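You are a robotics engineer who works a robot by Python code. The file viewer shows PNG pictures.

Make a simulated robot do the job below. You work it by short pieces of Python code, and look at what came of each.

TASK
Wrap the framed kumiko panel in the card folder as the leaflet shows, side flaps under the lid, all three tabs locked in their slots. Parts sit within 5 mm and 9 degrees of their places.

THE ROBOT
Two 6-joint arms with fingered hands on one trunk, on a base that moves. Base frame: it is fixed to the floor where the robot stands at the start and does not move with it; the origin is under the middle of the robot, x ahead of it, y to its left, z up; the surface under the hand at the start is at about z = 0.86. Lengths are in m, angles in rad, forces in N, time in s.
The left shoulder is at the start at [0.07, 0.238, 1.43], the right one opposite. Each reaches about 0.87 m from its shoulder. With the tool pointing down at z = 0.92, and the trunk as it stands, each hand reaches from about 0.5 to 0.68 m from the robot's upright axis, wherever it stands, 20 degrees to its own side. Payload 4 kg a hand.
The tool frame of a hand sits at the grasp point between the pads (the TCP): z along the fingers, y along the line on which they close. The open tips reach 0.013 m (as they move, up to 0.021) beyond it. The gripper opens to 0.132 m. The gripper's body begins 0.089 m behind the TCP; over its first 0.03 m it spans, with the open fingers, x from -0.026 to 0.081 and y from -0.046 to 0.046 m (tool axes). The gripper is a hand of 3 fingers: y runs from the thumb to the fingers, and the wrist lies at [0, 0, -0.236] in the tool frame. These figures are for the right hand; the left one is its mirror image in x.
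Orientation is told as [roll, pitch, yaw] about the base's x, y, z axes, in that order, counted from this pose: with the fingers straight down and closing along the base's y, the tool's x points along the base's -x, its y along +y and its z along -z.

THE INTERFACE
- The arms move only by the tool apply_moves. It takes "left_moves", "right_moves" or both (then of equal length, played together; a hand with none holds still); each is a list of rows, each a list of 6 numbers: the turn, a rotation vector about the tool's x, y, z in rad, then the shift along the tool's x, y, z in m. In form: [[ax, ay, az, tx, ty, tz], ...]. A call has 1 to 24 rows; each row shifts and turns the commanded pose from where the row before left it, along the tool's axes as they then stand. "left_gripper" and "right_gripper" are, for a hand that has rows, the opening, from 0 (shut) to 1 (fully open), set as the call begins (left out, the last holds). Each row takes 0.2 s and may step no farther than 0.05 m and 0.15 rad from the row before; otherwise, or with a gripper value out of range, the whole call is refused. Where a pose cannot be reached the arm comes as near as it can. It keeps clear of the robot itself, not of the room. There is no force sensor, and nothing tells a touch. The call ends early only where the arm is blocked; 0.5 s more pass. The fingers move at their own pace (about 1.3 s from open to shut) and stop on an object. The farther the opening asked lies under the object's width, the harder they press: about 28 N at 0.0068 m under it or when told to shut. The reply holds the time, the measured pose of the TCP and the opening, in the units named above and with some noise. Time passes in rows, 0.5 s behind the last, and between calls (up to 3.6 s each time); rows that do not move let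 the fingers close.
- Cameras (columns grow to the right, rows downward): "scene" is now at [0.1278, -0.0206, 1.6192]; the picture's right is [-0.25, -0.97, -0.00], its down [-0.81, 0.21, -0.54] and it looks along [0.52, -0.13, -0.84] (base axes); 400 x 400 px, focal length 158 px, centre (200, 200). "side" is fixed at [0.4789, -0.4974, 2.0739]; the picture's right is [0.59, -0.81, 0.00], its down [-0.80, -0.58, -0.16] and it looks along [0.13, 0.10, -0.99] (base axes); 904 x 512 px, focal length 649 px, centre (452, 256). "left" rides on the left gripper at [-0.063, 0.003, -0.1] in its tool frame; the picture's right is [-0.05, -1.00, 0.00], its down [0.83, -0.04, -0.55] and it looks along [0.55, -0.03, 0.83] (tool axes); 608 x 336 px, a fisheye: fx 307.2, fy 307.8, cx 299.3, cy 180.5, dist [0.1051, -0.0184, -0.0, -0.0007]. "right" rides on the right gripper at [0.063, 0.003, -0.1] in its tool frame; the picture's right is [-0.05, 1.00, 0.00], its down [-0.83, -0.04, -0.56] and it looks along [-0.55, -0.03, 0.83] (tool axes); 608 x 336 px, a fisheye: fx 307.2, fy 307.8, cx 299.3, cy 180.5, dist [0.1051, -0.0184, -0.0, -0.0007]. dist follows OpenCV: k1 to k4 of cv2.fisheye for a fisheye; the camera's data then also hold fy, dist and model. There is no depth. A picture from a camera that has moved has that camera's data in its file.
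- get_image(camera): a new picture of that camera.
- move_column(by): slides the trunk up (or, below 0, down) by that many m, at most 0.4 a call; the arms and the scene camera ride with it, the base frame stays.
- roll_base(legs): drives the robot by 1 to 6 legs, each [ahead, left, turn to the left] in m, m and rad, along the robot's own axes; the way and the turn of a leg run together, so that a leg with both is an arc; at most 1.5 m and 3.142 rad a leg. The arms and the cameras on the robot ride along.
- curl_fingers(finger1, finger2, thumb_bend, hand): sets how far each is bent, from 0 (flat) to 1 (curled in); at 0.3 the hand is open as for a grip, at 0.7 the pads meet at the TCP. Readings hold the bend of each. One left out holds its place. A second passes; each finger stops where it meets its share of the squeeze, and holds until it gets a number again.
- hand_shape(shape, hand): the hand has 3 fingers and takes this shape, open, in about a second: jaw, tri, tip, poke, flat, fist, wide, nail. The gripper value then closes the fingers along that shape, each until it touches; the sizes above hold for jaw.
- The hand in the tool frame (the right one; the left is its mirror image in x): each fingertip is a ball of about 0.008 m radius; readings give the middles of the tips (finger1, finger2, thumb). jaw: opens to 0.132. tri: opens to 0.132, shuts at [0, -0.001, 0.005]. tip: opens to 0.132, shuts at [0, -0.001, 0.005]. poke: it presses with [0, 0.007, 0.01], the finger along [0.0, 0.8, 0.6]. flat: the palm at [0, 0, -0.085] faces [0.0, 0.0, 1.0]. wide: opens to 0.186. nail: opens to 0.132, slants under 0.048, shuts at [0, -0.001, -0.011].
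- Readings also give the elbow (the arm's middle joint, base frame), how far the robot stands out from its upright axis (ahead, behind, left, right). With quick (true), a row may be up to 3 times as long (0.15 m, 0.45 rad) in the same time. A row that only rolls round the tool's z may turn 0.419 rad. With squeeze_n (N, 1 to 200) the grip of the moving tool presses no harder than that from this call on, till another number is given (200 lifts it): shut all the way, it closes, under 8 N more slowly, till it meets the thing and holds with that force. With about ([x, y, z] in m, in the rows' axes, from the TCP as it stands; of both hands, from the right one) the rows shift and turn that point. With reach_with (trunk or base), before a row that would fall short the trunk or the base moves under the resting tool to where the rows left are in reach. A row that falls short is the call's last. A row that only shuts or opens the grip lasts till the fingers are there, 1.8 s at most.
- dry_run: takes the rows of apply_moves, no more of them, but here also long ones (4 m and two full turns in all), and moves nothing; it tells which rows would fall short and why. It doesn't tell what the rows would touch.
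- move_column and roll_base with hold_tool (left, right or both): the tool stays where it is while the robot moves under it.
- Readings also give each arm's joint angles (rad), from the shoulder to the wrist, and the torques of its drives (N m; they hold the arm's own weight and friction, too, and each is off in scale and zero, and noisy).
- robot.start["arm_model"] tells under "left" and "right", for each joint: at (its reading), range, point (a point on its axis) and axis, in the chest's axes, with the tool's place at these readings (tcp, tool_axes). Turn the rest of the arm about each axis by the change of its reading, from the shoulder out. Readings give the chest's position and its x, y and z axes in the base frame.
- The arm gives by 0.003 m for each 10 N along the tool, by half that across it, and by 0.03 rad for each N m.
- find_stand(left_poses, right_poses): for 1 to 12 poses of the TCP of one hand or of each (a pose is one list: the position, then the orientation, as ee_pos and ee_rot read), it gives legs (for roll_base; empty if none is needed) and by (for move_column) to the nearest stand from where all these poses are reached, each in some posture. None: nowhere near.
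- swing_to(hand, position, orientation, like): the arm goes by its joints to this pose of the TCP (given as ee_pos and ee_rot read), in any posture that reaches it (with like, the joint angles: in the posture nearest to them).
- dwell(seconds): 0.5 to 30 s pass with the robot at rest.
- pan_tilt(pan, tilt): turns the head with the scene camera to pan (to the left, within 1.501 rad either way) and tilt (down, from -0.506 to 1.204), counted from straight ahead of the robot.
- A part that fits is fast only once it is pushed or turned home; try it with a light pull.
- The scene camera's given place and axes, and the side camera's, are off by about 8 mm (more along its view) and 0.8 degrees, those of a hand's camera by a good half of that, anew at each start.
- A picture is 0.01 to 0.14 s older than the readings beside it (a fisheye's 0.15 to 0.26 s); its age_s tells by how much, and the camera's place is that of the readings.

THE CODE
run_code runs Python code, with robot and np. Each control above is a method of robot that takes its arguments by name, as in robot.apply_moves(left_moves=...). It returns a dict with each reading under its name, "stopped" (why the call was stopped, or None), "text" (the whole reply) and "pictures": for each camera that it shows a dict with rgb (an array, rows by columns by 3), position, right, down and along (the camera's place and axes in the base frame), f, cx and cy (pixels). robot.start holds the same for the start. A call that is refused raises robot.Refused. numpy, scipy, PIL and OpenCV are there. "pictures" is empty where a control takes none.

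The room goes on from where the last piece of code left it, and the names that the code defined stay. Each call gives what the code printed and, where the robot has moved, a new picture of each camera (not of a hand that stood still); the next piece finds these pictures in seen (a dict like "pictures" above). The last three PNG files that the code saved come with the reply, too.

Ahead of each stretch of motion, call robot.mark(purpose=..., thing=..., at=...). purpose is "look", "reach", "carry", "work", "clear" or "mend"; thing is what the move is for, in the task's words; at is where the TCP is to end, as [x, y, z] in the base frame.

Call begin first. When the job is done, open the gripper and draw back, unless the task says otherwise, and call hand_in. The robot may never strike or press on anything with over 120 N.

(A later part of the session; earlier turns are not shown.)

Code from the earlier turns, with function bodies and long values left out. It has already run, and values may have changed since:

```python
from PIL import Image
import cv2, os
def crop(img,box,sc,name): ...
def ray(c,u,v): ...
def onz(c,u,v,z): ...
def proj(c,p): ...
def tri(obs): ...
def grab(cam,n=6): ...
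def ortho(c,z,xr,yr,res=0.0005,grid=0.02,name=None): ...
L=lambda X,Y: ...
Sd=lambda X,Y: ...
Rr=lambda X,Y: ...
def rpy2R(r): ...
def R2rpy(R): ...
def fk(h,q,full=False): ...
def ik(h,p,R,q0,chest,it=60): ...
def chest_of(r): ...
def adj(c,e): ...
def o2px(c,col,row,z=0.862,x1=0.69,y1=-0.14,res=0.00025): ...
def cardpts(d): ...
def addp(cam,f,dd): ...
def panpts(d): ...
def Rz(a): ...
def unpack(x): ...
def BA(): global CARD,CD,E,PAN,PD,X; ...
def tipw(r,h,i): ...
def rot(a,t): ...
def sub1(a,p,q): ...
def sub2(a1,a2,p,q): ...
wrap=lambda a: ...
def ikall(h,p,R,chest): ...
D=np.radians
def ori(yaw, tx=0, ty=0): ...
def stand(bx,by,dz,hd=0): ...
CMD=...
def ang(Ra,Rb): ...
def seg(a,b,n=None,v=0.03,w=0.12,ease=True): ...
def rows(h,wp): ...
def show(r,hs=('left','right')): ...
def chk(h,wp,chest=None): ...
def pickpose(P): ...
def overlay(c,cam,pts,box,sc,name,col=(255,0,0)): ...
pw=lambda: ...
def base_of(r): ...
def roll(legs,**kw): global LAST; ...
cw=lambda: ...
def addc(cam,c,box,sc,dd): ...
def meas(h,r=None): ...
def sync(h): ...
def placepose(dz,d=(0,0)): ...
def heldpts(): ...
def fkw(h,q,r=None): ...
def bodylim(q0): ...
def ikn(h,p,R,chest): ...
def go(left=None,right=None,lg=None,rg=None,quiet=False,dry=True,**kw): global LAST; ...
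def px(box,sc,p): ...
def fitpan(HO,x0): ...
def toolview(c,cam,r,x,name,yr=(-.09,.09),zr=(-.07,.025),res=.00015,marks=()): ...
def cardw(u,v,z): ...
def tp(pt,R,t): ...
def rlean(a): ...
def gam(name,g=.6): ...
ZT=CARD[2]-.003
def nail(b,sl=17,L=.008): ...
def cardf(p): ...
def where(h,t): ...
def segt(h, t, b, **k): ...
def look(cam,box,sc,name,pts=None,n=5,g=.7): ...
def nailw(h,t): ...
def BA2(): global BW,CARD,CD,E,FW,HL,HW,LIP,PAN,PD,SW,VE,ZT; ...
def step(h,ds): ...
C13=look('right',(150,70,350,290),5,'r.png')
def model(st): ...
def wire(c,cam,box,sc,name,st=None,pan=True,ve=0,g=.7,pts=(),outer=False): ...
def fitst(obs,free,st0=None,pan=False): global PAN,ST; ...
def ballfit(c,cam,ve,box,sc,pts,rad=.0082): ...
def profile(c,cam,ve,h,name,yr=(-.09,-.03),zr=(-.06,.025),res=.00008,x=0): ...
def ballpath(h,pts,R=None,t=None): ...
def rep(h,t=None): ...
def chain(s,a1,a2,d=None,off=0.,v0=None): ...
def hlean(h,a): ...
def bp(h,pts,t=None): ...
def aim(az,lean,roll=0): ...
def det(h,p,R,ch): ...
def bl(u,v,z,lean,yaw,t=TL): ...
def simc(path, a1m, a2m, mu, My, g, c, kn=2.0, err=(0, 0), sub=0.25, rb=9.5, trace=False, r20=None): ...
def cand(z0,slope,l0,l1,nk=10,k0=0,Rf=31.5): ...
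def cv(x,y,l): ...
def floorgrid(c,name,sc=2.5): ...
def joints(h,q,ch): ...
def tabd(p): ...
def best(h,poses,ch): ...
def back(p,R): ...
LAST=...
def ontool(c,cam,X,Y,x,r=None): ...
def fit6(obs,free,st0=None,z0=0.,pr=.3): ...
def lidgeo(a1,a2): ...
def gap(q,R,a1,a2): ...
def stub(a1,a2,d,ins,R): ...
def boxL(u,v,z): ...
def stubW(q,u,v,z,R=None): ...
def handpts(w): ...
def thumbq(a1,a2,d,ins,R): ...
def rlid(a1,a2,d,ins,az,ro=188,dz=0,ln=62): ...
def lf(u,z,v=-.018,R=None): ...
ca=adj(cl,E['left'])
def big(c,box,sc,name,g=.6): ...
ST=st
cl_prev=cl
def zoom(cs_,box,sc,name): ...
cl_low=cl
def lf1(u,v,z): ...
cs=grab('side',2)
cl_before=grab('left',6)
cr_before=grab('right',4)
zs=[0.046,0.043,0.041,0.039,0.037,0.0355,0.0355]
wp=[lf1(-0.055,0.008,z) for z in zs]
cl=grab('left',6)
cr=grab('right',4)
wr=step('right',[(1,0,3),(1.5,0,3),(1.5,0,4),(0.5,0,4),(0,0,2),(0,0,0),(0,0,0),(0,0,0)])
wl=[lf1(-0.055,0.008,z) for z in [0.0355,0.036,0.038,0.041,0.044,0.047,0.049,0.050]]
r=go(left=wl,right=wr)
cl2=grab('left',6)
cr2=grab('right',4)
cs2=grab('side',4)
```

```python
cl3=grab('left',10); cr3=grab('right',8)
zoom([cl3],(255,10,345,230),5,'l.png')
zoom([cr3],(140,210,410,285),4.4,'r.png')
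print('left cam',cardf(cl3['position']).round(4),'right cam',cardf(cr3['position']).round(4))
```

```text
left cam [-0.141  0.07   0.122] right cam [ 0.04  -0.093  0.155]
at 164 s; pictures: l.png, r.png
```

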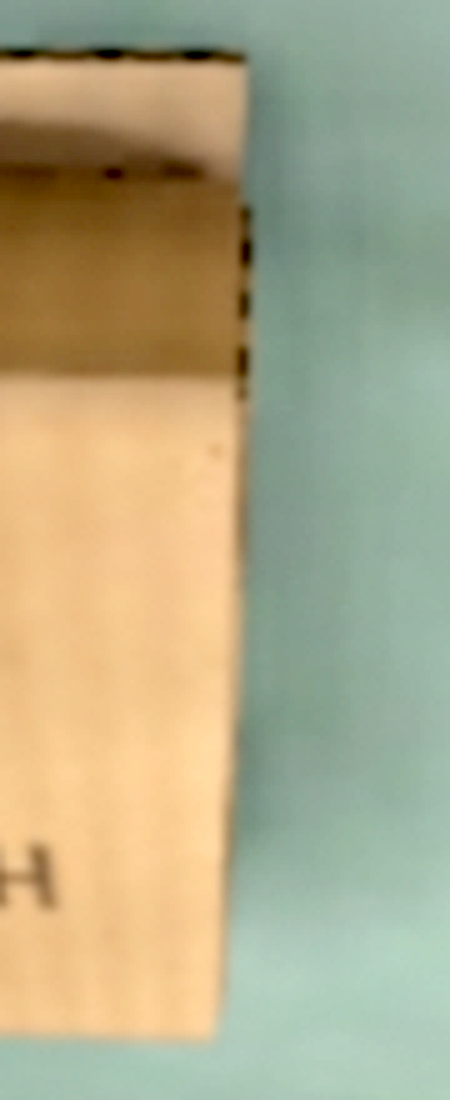

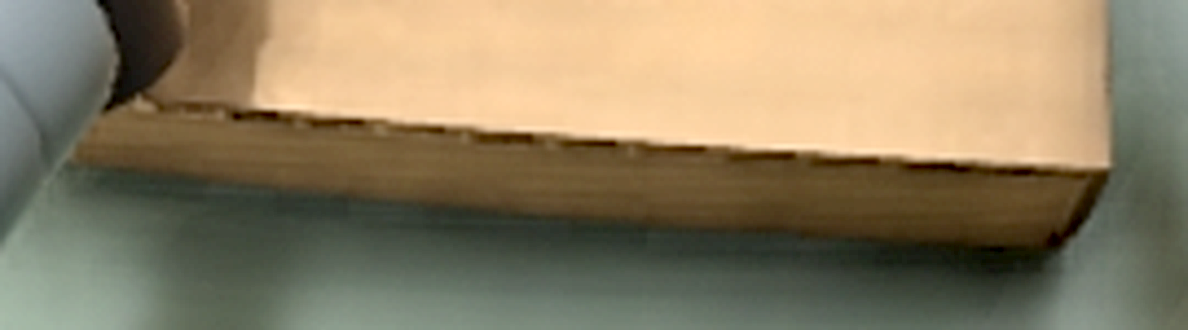

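```python
from scipy.ndimage import map_coordinates
def rect(c,u0,cam='left'):
    ca=adj(c,E[cam]); vs=np.arange(-0.065,0.08,0.000125); zs=np.arange(0.04,-0.018,-0.000125)
    V,Z=np.meshgrid(vs,zs); U=u0+(V-0.007)*np.tan(D(1.8))
    P=np.array([cardw(0,0,ZT)])+np.stack([U,V,Z],-1).reshape(-1,3)@Rz(CARD[3]).T
    q=proj(ca,P).reshape(*V.shape,2).astype(np.float32)
    return cv2.remap(c['rgb'],q[...,0],q[...,1],cv2.INTER_CUBIC)[:,::-1]
ims=[rect(c,-0.0635) for c in (cl_before,cl,cl3)]
im=np.vstack([i[200:420] for i in ims]).astype(float); im=np.clip((im-20)/(150-20),0,1)
Image.fromarray((255*im).astype(np.uint8)).save('l.png')
Image.fromarray((255*np.clip((ims[2]-20.)/130,0,1)).astype(np.uint8)).save('l2.png')
```

```text
at 164 s; pictures: l.png, l2.png
```

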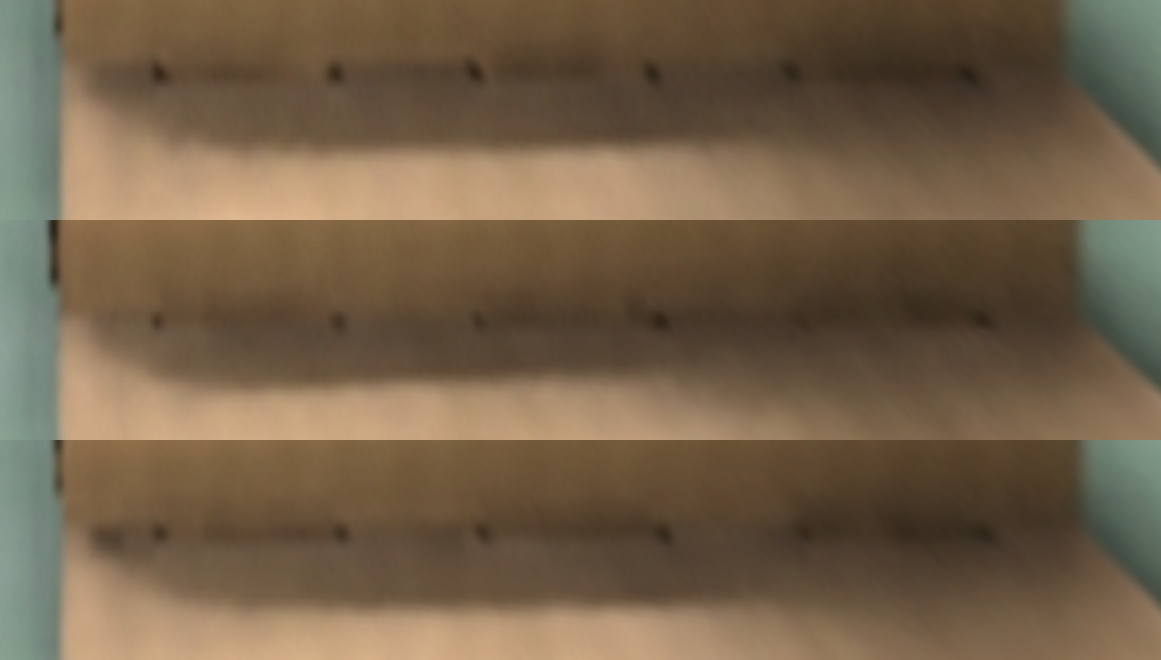

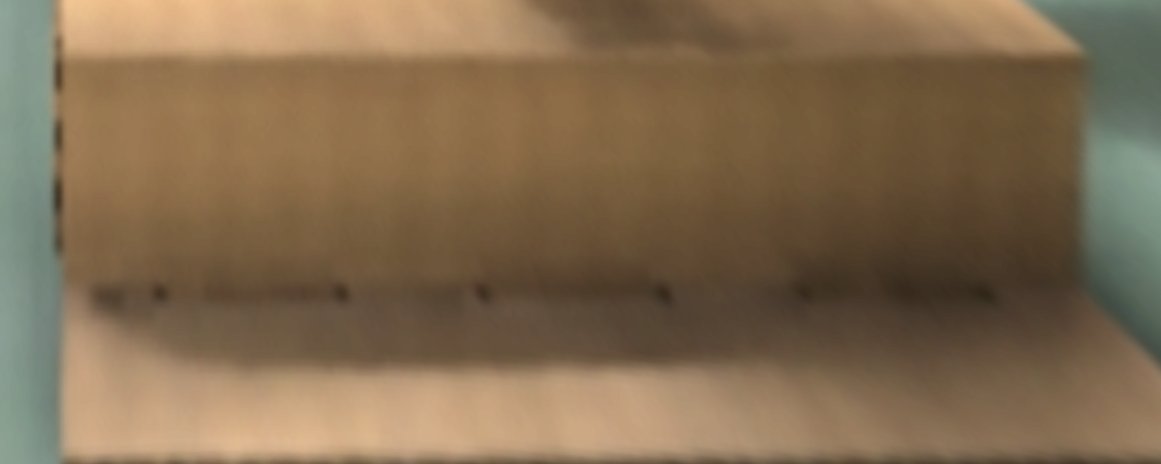

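```python
print({k:globals().get(k) for k in 'TH HL HW LIP SW FW BW LID FF ZT'.split()}, CARD, PD, np.degrees(ST[3:]).round(1))
pics=[(k,v['rgb'].shape,v.get('t'),cardf(v['position']).round(3).tolist()) for k,v in list(globals().items()) if isinstance(v,dict) and 'rgb' in v and 'position' in v]
for p in pics: print(p)
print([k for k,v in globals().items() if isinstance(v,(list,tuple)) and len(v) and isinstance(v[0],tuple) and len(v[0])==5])
import os,glob
print(sorted(glob.glob('*.png'))[:80])
```

```text
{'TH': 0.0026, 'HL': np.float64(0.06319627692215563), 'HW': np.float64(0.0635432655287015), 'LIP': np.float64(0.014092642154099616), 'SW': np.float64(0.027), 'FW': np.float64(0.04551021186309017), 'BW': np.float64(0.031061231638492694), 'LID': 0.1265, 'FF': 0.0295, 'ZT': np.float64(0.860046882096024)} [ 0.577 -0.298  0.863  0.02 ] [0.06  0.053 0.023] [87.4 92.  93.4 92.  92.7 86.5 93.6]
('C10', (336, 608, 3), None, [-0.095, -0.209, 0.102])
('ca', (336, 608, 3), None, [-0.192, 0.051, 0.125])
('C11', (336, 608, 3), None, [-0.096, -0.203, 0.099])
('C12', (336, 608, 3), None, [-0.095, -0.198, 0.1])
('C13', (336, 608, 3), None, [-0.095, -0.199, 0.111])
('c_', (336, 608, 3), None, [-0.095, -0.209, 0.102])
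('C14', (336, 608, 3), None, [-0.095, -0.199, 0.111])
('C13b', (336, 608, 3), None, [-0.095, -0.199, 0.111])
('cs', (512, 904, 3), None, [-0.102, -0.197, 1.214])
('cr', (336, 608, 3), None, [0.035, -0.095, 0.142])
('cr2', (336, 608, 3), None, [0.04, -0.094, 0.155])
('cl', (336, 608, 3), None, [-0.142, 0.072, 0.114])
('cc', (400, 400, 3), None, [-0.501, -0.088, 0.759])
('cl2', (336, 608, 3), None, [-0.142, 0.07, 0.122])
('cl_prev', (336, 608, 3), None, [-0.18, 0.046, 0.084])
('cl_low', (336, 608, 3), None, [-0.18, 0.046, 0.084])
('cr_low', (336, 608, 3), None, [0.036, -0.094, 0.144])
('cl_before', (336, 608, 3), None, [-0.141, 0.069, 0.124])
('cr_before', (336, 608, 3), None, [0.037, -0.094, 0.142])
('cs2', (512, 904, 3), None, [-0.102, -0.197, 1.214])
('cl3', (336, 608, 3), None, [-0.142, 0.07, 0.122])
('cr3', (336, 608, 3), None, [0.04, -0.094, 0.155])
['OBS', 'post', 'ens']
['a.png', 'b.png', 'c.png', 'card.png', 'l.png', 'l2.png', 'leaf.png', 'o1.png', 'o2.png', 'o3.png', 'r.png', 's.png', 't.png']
at 164 s; pictures: none, as the robot has not moved
```

```python
zoom([cl_prev],(100,40,400,200),4,'a.png')
ims=[rect(c,-0.0635) for c in (cl_low,cl3)]
im=np.vstack(ims).astype(float); im=np.clip((im-20)/(150-20),0,1)
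Image.fromarray((255*im).astype(np.uint8)).save('b.png')
Image.open('leaf.png').save('c.png')
```

```text
at 164 s; pictures: a.png, b.png, c.png
```

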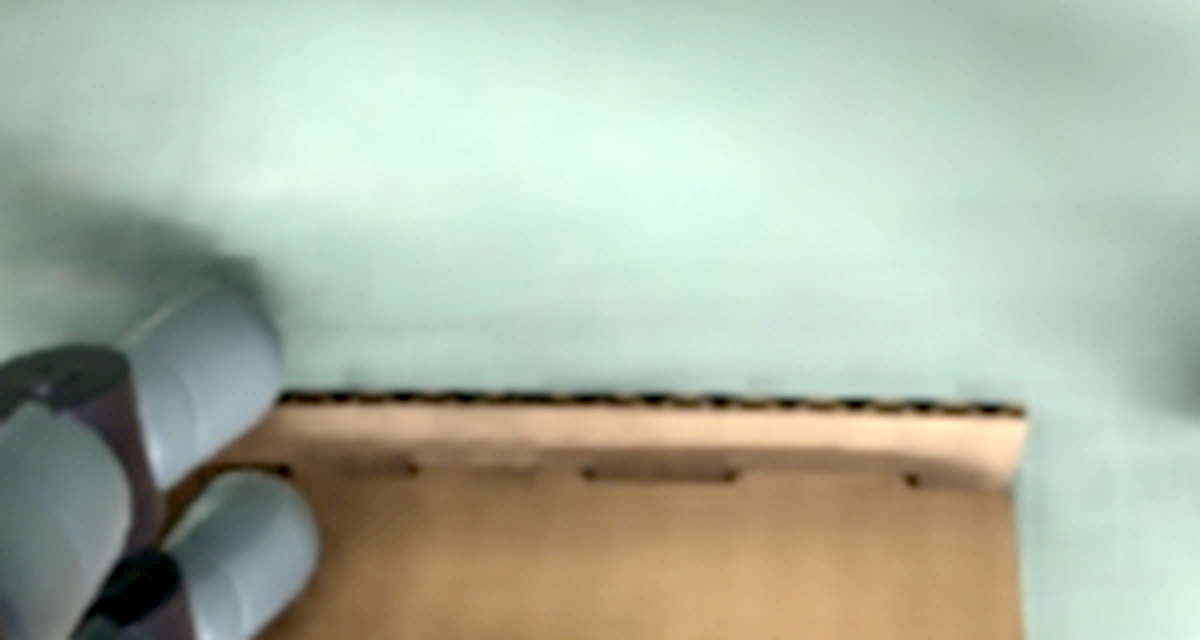

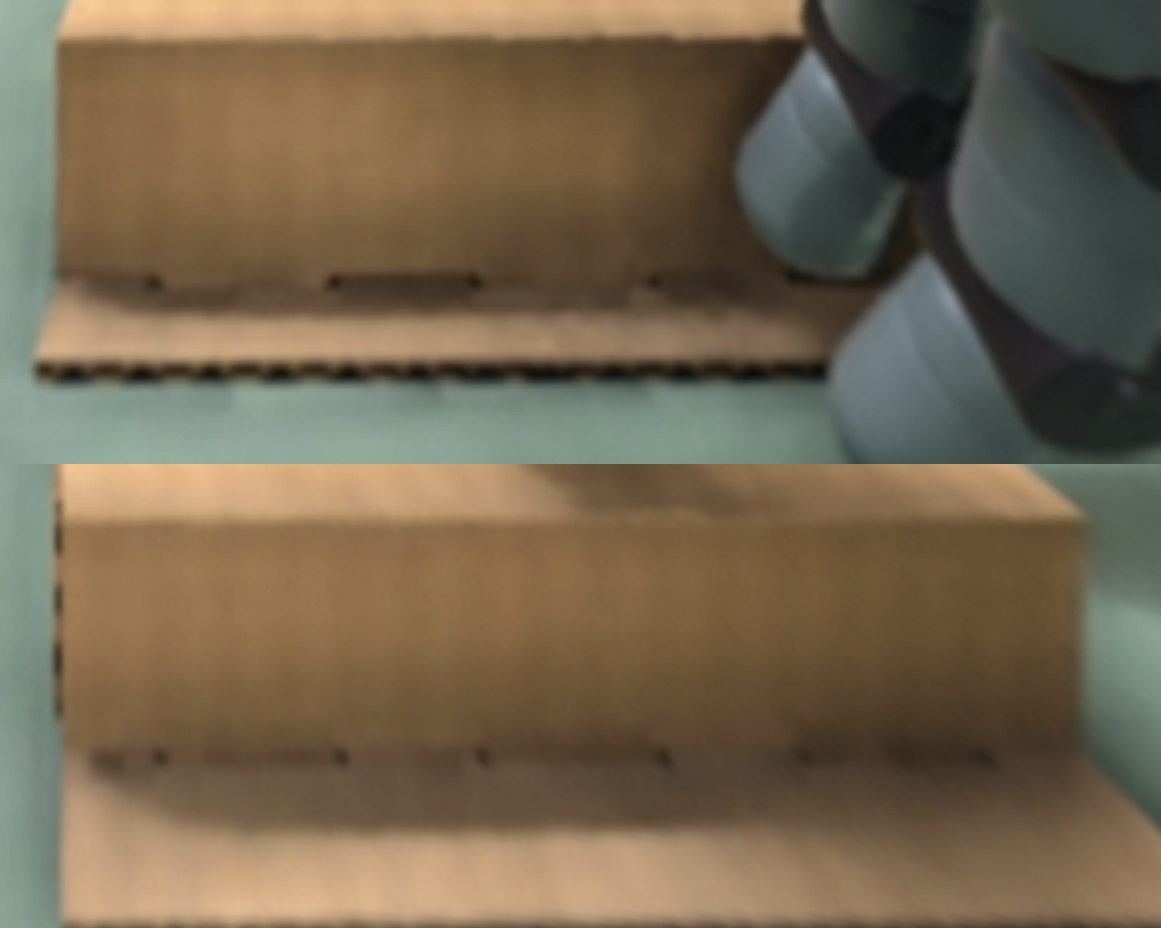

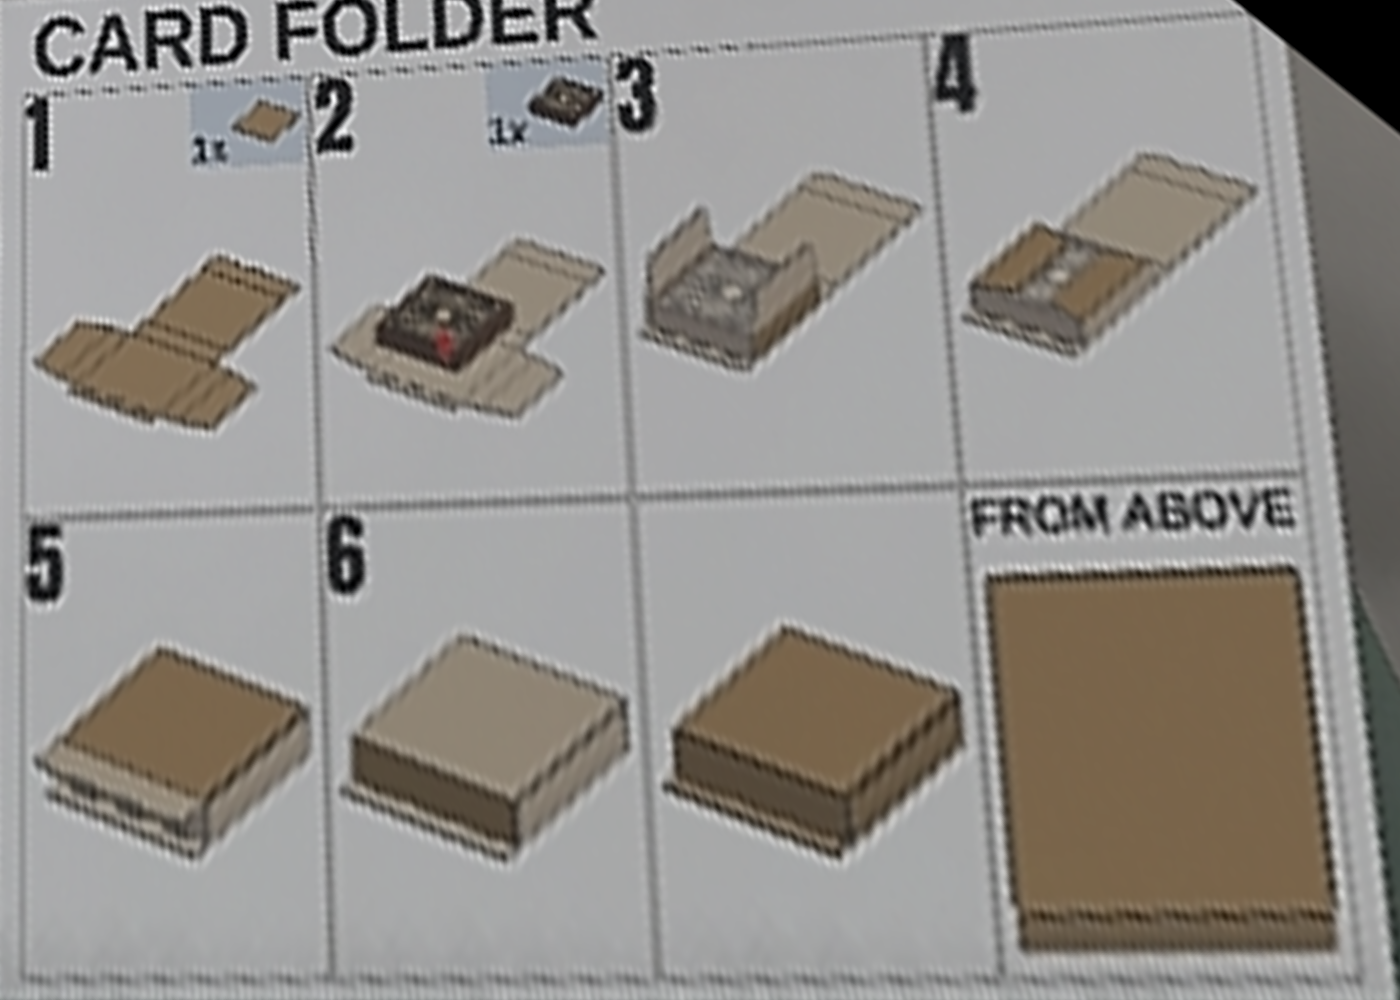

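View /tmp/card.png

```text
The path /tmp/card.png does not exist. Please provide a valid path.
```

```python
def cross(p,a,b):
    m=(a+b)/2; s=np.sign(p-m); i=np.where(s[:-1]!=s[1:])[0]
    if not len(i): return np.nan
    i=i[np.argmax(np.abs(p[i+1]-p[i]))]; return i+(m-p[i])/(p[i+1]-p[i])
def gapfit(c,name):
    im=rect(c,-0.0635).astype(float); g=im[...,1]-im[...,0]   # green minus red: table positive, card negative
    gs=cv2.GaussianBlur(g,(0,0),2)
    ys=np.arange(110,250,5); xs=[1030+cross(gs[y,1030:1120],gs[y,1030:1045].mean(),gs[y,1105:1120].mean()) for y in ys]
    A=np.polyfit(ys,xs,1)
    xs2=np.arange(1105,1158,3); ys2=[270+cross(gs[270:430,x],gs[255:275,x].mean(),gs[410:430,x].mean()) for x in xs2]
    B=np.polyfit(xs2,ys2,1)
    y=290
    for _ in range(20): y=np.polyval(B,np.polyval(A,y))
    ch=cv2.GaussianBlur((im[...,1]-im[...,2])/im.sum(-1),(0,0),1.5); out=[]
    for x0,x1 in ((70,88),(370,450),(690,770),(1015,1055),(190,310),(510,630),(830,950)):
        p=ch[:,x0:x1].mean(1); out.append(250+cross(p[250:335],p[250:268].mean(),p[318:335].mean()))
    lum=im.sum(-1); top=[]
    for x0,x1 in ((100,200),(300,400),(900,1000)):
        p=lum[:,x0:x1].mean(1); top.append(20+cross(p[20:100],p[20:35].mean(),p[80:100].mean()))
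    print(name,'lip level at flap y',round(y,1),'flap lower edge',np.round(out[:4],1),'tab ends',np.round(out[4:],1),'top edge',np.round(top,1))
    return ch
chs=[gapfit(c,n) for c,n in ((cl_before,'before'),(cl,'pressed'),(cl2,'after'),(cl3,'after2'))]
im=np.vstack([c[220:380] for c in chs]); Image.fromarray((255*np.clip((im-0.04)/0.08,0,1)).astype(np.uint8)).save('a.png')
im=np.hstack([rect(c,-0.0635)[200:400,960:] for c in (cl_before,cl,cl3)]).astype(float)
Image.fromarray((255*np.clip((im-20)/130,0,1)).astype(np.uint8)).resize((1206,400),Image.BICUBIC).save('b.png')
```

```text
before lip level at flap y 275.9 flap lower edge [264.1 265.8 264.4 263. ] tab ends [272.2 274.6 268.6] top edge [34.7 34.6 33.9]
pressed lip level at flap y 298.2 flap lower edge [290.7 293.6 285.4 281.8] tab ends [295.2 297.2 287.7] top edge [62.5 63.8 60.8]
after lip level at flap y 290.9 flap lower edge [283.6 283.5 284.3 279.5] tab ends [290.3 289.9 279.2] top edge [53.3 53.  50.4]
after2 lip level at flap y 291.6 flap lower edge [284.2 281.3 282.7 276.8] tab ends [287.  290.7 280.1] top edge [53.3 53.  50.6]
at 164 s; pictures: a.png, b.png
```

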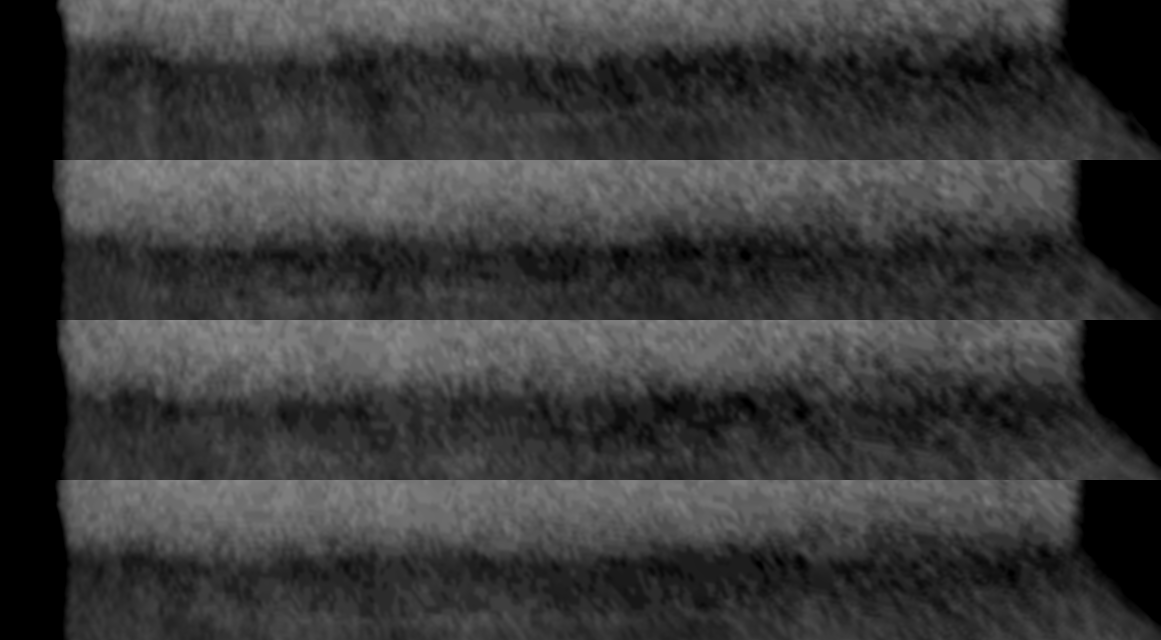

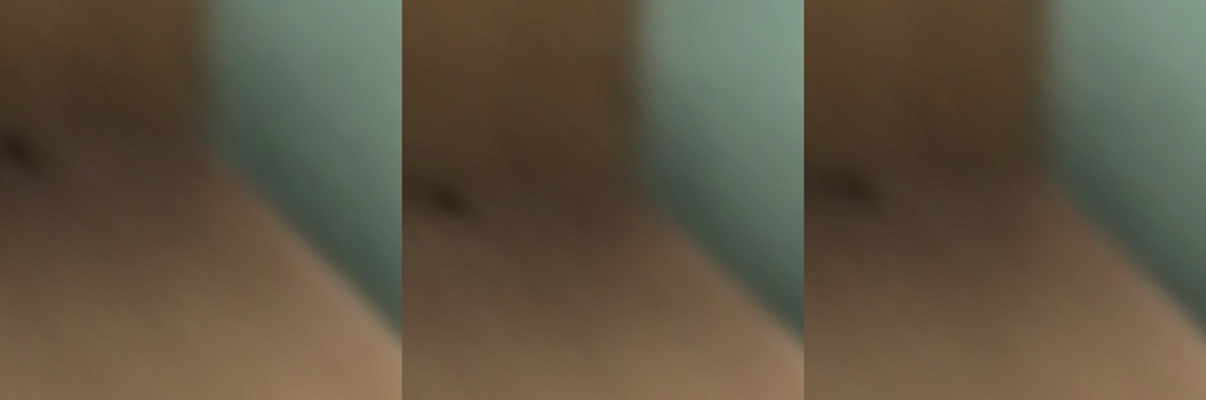

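```python
big(ca,(0,0,608,336),2,'a.png',0.8)
big(C13,(0,0,608,336),2,'b.png',0.8)
for k,v in list(globals().items()):
    if isinstance(v,(list,tuple,dict)):
        try:
            it=v.values() if isinstance(v,dict) else v
            n=0
            for x in it:
                if isinstance(x,dict) and 'rgb' in x: n+=1
                elif isinstance(x,(list,tuple)) and any(isinstance(y,dict) and 'rgb' in y for y in x): n+=1
                elif isinstance(x,dict) and any(isinstance(y,dict) and 'rgb' in y for y in x.values()): n+=1
            if n: print(k,type(v).__name__,n)
        except Exception as e: pass
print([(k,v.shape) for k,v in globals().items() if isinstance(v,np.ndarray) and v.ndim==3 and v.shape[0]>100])
print(os.getcwd())
ims=[Image.open(f).convert('RGB') for f in ('card.png','o1.png','o2.png','o3.png','t.png')]
M=Image.new('RGB',(1500,900))
for i,x in enumerate(ims):
    x.thumbnail((500,450)); M.paste(x,((i%3)*500,(i//3)*450))
M.save('c.png')
```

```text
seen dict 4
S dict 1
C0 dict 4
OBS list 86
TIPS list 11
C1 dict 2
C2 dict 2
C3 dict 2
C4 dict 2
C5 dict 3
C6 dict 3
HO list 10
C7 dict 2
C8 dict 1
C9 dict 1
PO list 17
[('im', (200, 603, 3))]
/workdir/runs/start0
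at 164 s; pictures: a.png, b.png, c.png
```

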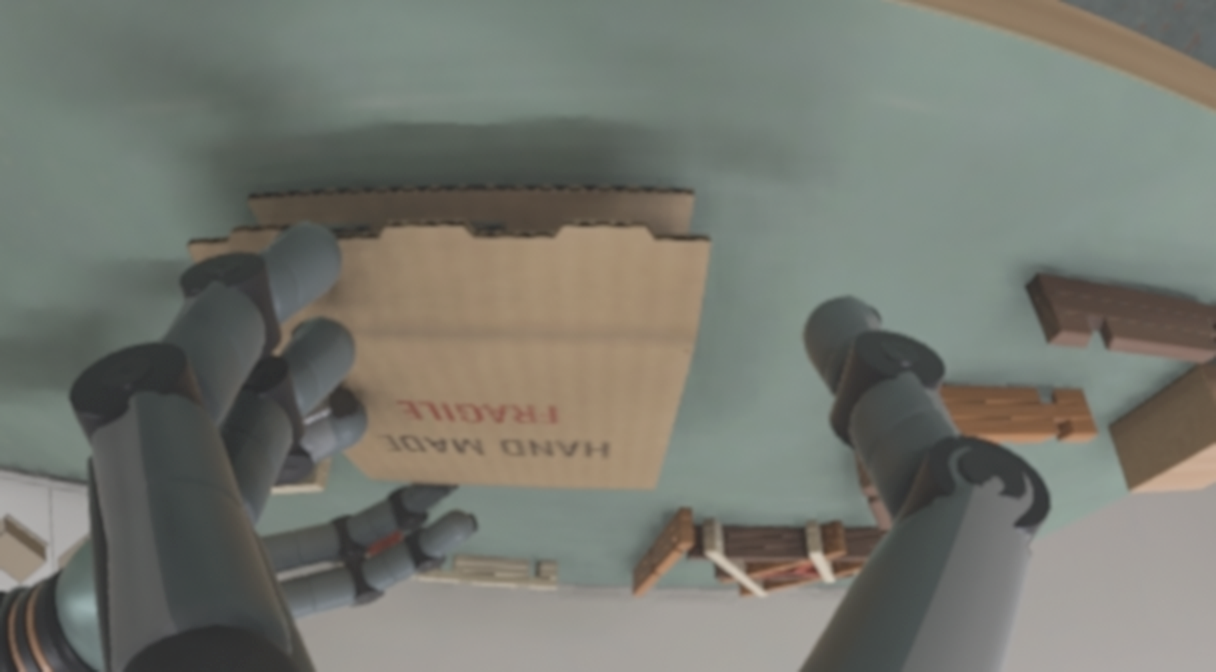

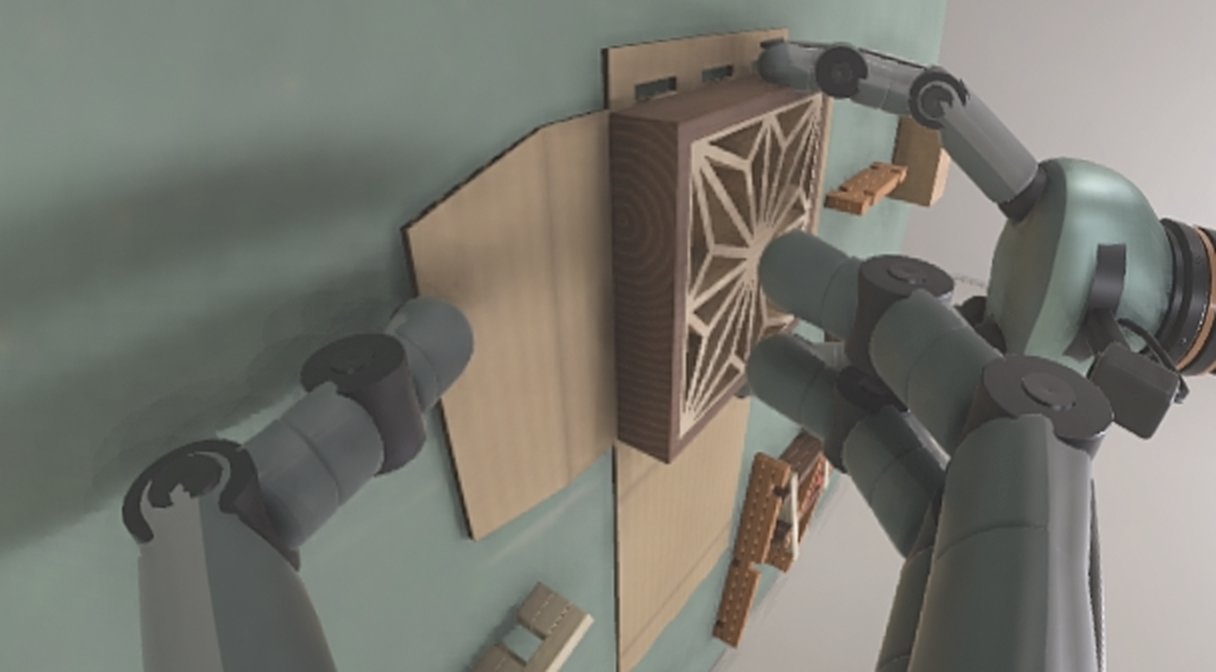

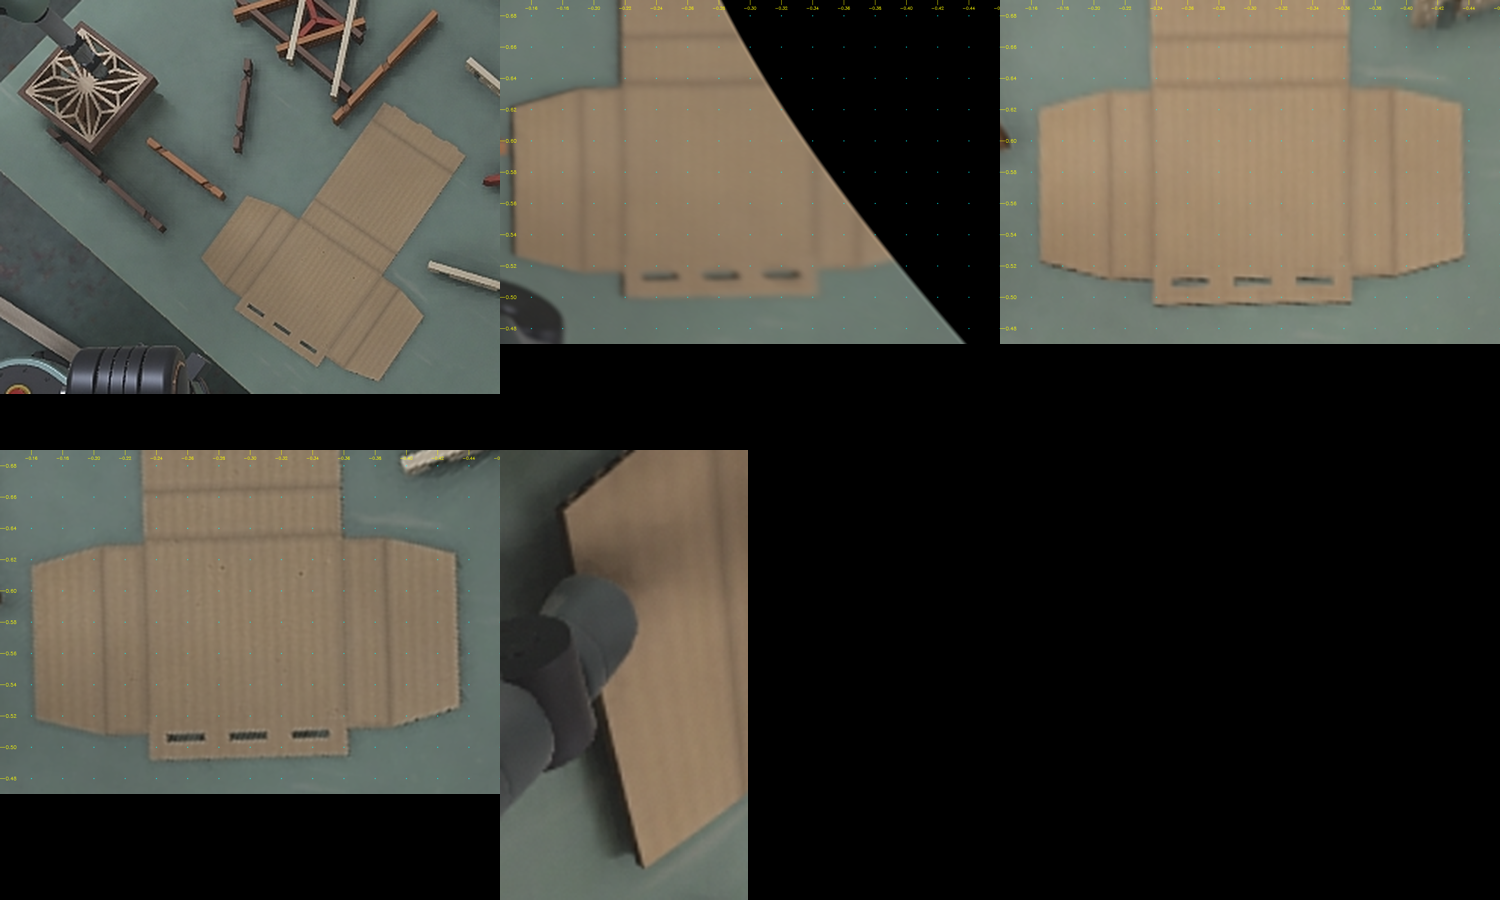

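```python
zoom([ca],(80,95,370,185),4.4,'a.png')
```

```text
at 164 s; pictures: a.png
```

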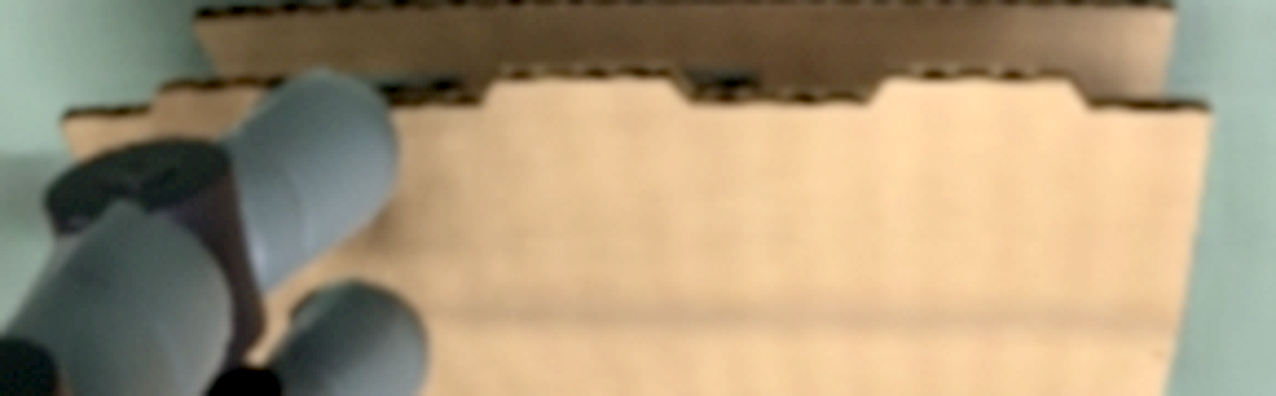

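```python
tq0=np.array(LAST['left_joint_torques']) if 'left_joint_torques' in LAST else None
path=[(-0.056,0.046),(-0.056,0.042),(-0.0557,0.038),(-0.0553,0.034),(-0.055,0.030),(-0.0547,0.027),(-0.0545,0.026),(-0.0545,0.026)]
wp=[lf1(u,0.008,z) for u,z in path]
chk('left',wp)
robot.mark(purpose='work',thing='lid front edge, to lock the three tabs',at=[float(x) for x in wp[-1][0]])
r=go(left=wp)
print([cardf(tipw(r,'left',i)).round(4) for i in range(3)])
clp=grab('left',10); crp=grab('right',4)
gapfit(clp,'pressed hard')
ims=[rect(c,-0.0635) for c in (cl3,clp)]
im=np.vstack(ims).astype(float); im=np.clip((im-20)/(150-20),0,1)
Image.fromarray((255*im).astype(np.uint8)).save('l.png')
zoom([cr3,crp],(80,30,440,280),2.5,'r.png')
```

```text
left 8 margins [0.2, 0.21, 0.22, 0.23, 0.24, 0.25, 0.26, 0.26]
t 165.7 stopped None chest [-0.0052, -0.6427, 1.2108]
left [ 0.534 -0.232  0.909] err mm [-0.1  1.5 13.8] rot err [-0.032 -0.008 -0.006] w 0.0995 bend [0.39, 0.39, 0.4] 
   tips [[-0.0122, 0.0592, 0.004], [0.0123, 0.0585, 0.0055], [-0.0003, -0.0589, 0.0044]] 
   q [0.604, 0.066, 0.0, 1.59, 0.258, -1.782, -1.862] tq [4.03, 0.35, 0.9, -2.49, -0.26, -1.1, -0.44]
[array([-0.055,  0.009,  0.042]), array([-0.033,  0.008,  0.051]), array([-0.036,  0.126,  0.043])]
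pressed hard lip level at flap y 288.6 flap lower edge [284.4 283.2 280.4 278.4] tab ends [288.  287.8 276.2] top edge [54.  52.6 50.4]
at 166 s; pictures: scene, left, side, l.png, r.png
```

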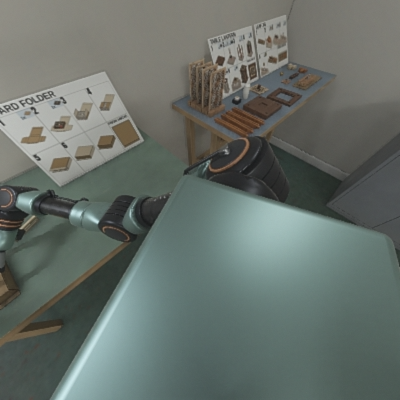

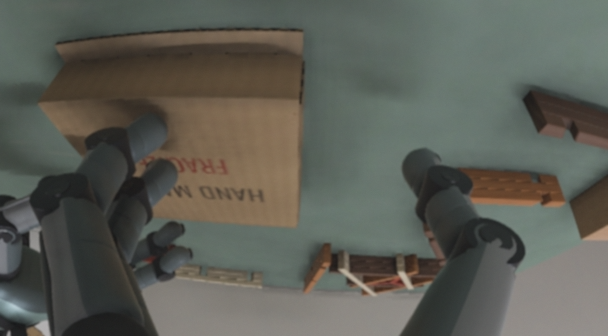

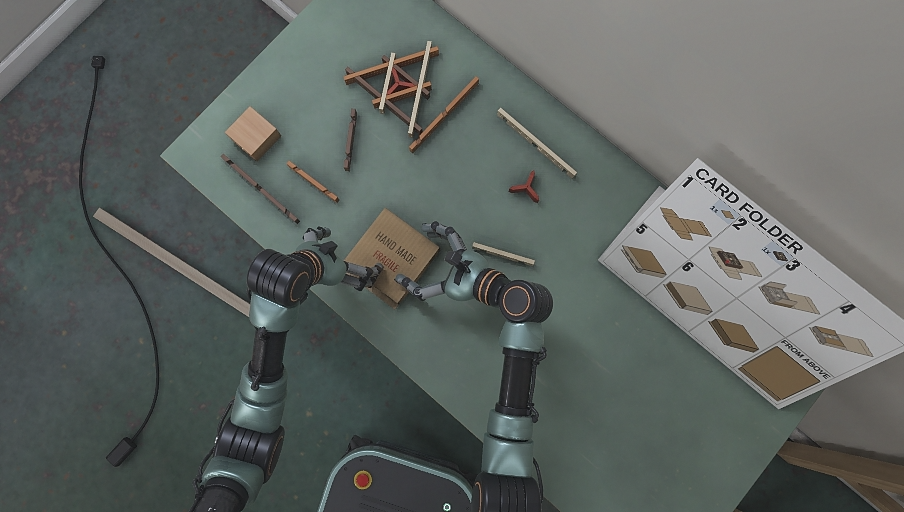

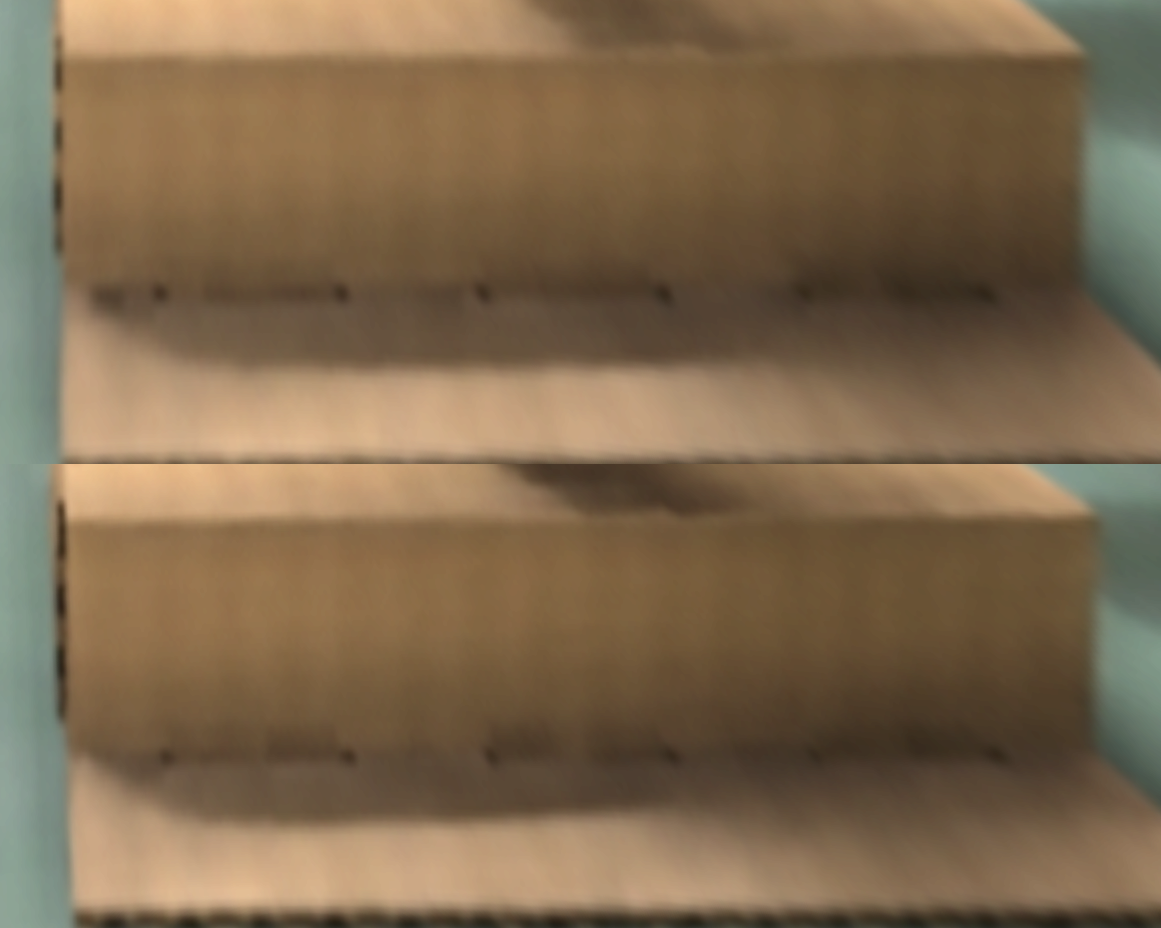

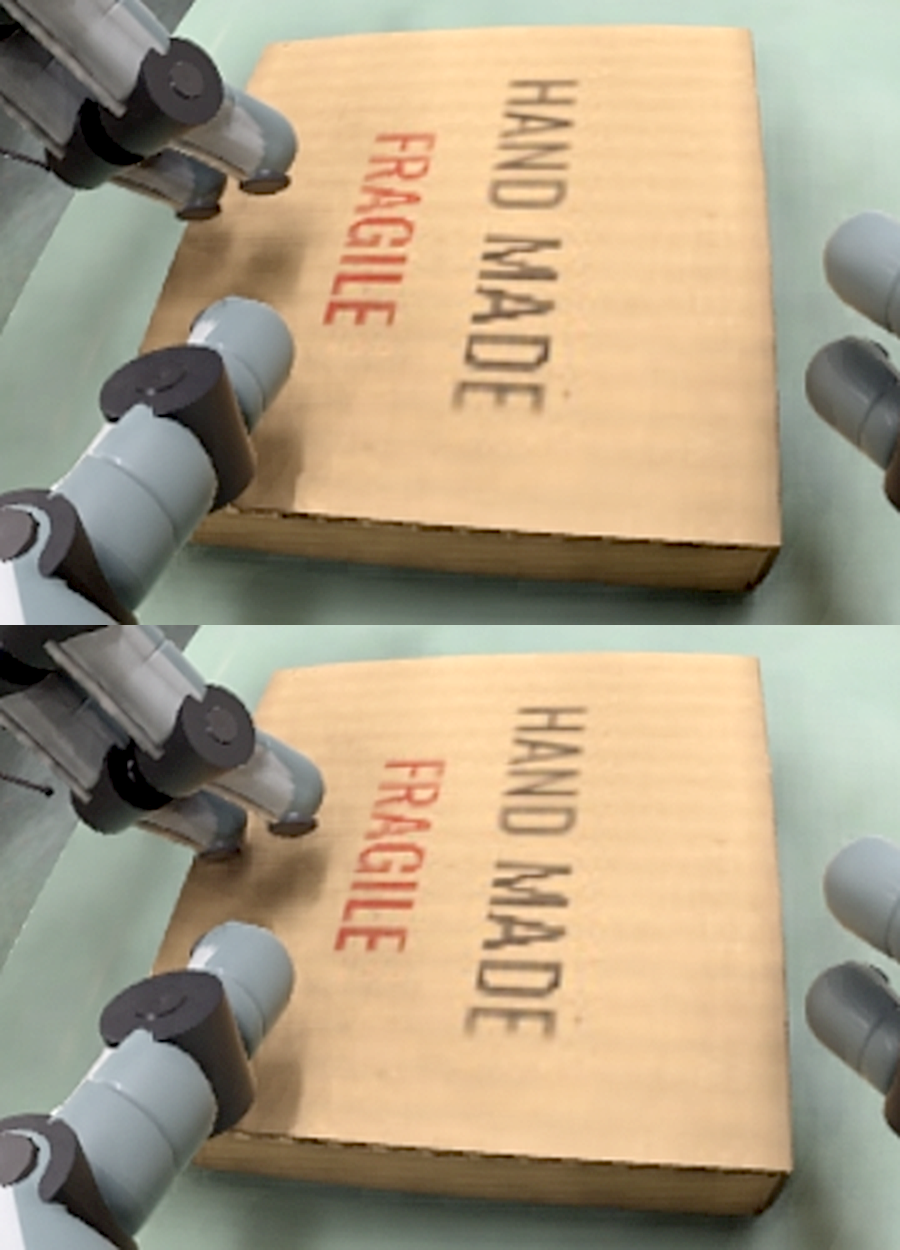

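```python
wl1=[lf1(u,0.008,z) for u,z in [(-0.055,0.030),(-0.0555,0.036),(-0.056,0.043),(-0.057,0.052),(-0.061,0.062)]]
LE=(cardw(-0.135,0.075,ZT+0.105),aim(-3.9,38,180))
wl2=seg(wl1[-1],LE,n=7)
RE=(cardw(0.005,-0.16,ZT+0.135),aim(92,55,184))
pr0=CMD['right']; RM=(pr0[0]+Rz(CARD[3])@np.array([0,-0.025,0.04]),pr0[1])
wr1=seg(pr0,RM,n=5,ease=False); wr2=seg(RM,RE,n=7)
chk('left',wl1+wl2); chk('right',wr1+wr2)
print(robot.dry_run(left_moves=rows('left',wl1+wl2),right_moves=rows('right',wr1+wr2))['text'])
```

```text
left 12 margins [0.26, 0.24, 0.22, 0.2, 0.17, 0.16, 0.16, 0.17, 0.18, 0.21, 0.24, 0.27]
right 12 margins [0.12, 0.13, 0.13, 0.13, 0.14, 0.14, 0.14, 0.14, 0.15, 0.17, 0.18, 0.19]
every row is in reach
left fingertips at the last pose, as now bent (base frame): [[0.431, -0.285, 0.954], [0.45, -0.285, 0.968], [0.446, -0.167, 0.962]]
right fingertips at the last pose, as now bent (base frame): [[0.635, -0.445, 1.0], [0.635, -0.459, 0.98], [0.533, -0.455, 0.997]]
at 166 s; pictures: scene, side
```

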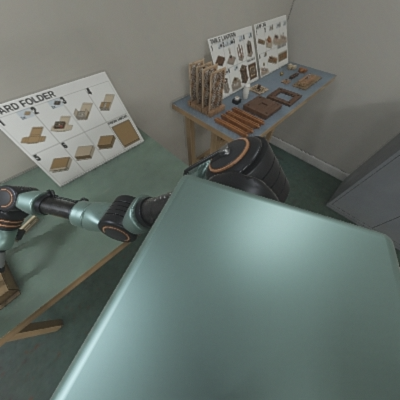

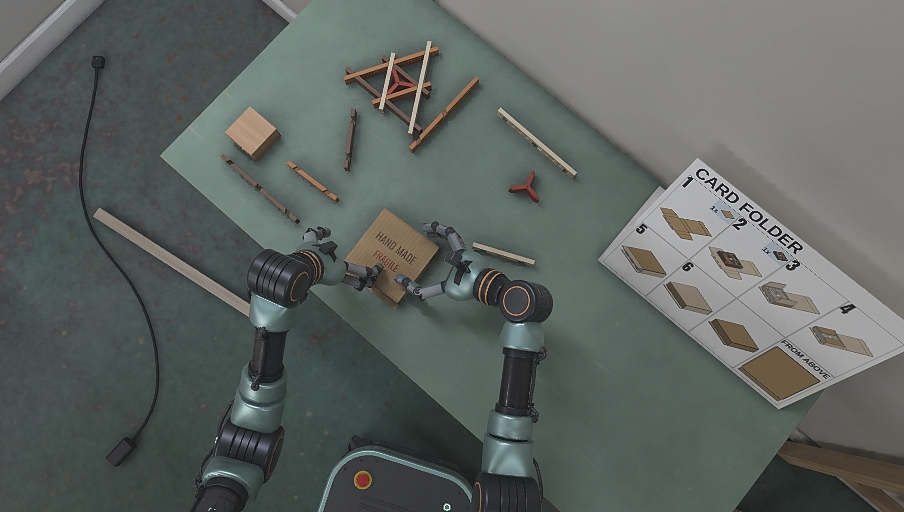

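```python
robot.mark(purpose='clear',thing='card folder',at=[float(x) for x in LE[0]])
go(left=wl1,right=wr1,rg=1.0,quiet=True)
clm=grab('left',4)
r=go(left=wl2,right=wr2,lg=1.0)
cle=grab('left',10); cre=grab('right',8); cse=grab('side',4)
gapfit(clm,'released')
zoom([cle],(130,60,400,260),4.4,'l.png')
zoom([cre],(150,60,450,300),4,'r.png')
big(cse,(300,160,475,325),5.5,'s.png',0.9)
```

```text
t 169.1 stopped None chest [-0.0016, -0.6412, 1.2091]
left [ 0.442 -0.225  0.965] err mm [ 1.1  1.  -0.3] rot err [-0.001  0.003 -0.003] w 0.1859 bend [0.02, 0.01, 0.0] 
   tips [[-0.012, 0.102, -0.0134], [0.0126, 0.1031, -0.0126], [-0.0006, -0.1027, -0.0164]] 
   q [0.321, 0.391, 0.0, 2.135, 0.607, -1.738, -1.62] tq [11.92, 4.87, 0.84, 4.46, 0.34, 0.43, -0.06]
right [ 0.587 -0.457  0.997] err mm [1.3 1.4 1.6] rot err [-0.002 -0.001 -0.006] w 0.1319 bend [0.3, 0.3, 0.3] 
   tips [[0.0128, 0.0736, 0.0048], [-0.0123, 0.0741, 0.0066], [-0.0004, -0.0746, 0.0037]] 
   q [0.661, -0.108, 0.0, 1.525, 0.812, -1.716, 0.723] tq [15.16, -2.08, 0.07, 6.0, 0.59, 0.45, 0.01]
released lip level at flap y 284.8 flap lower edge [278.5 276.5 278.3 273.5] tab ends [280.2 279.1 283. ] top edge [49.2 48.8 46.1]
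at 169 s; pictures: scene, right, left, side, l.png, r.png, s.png
```

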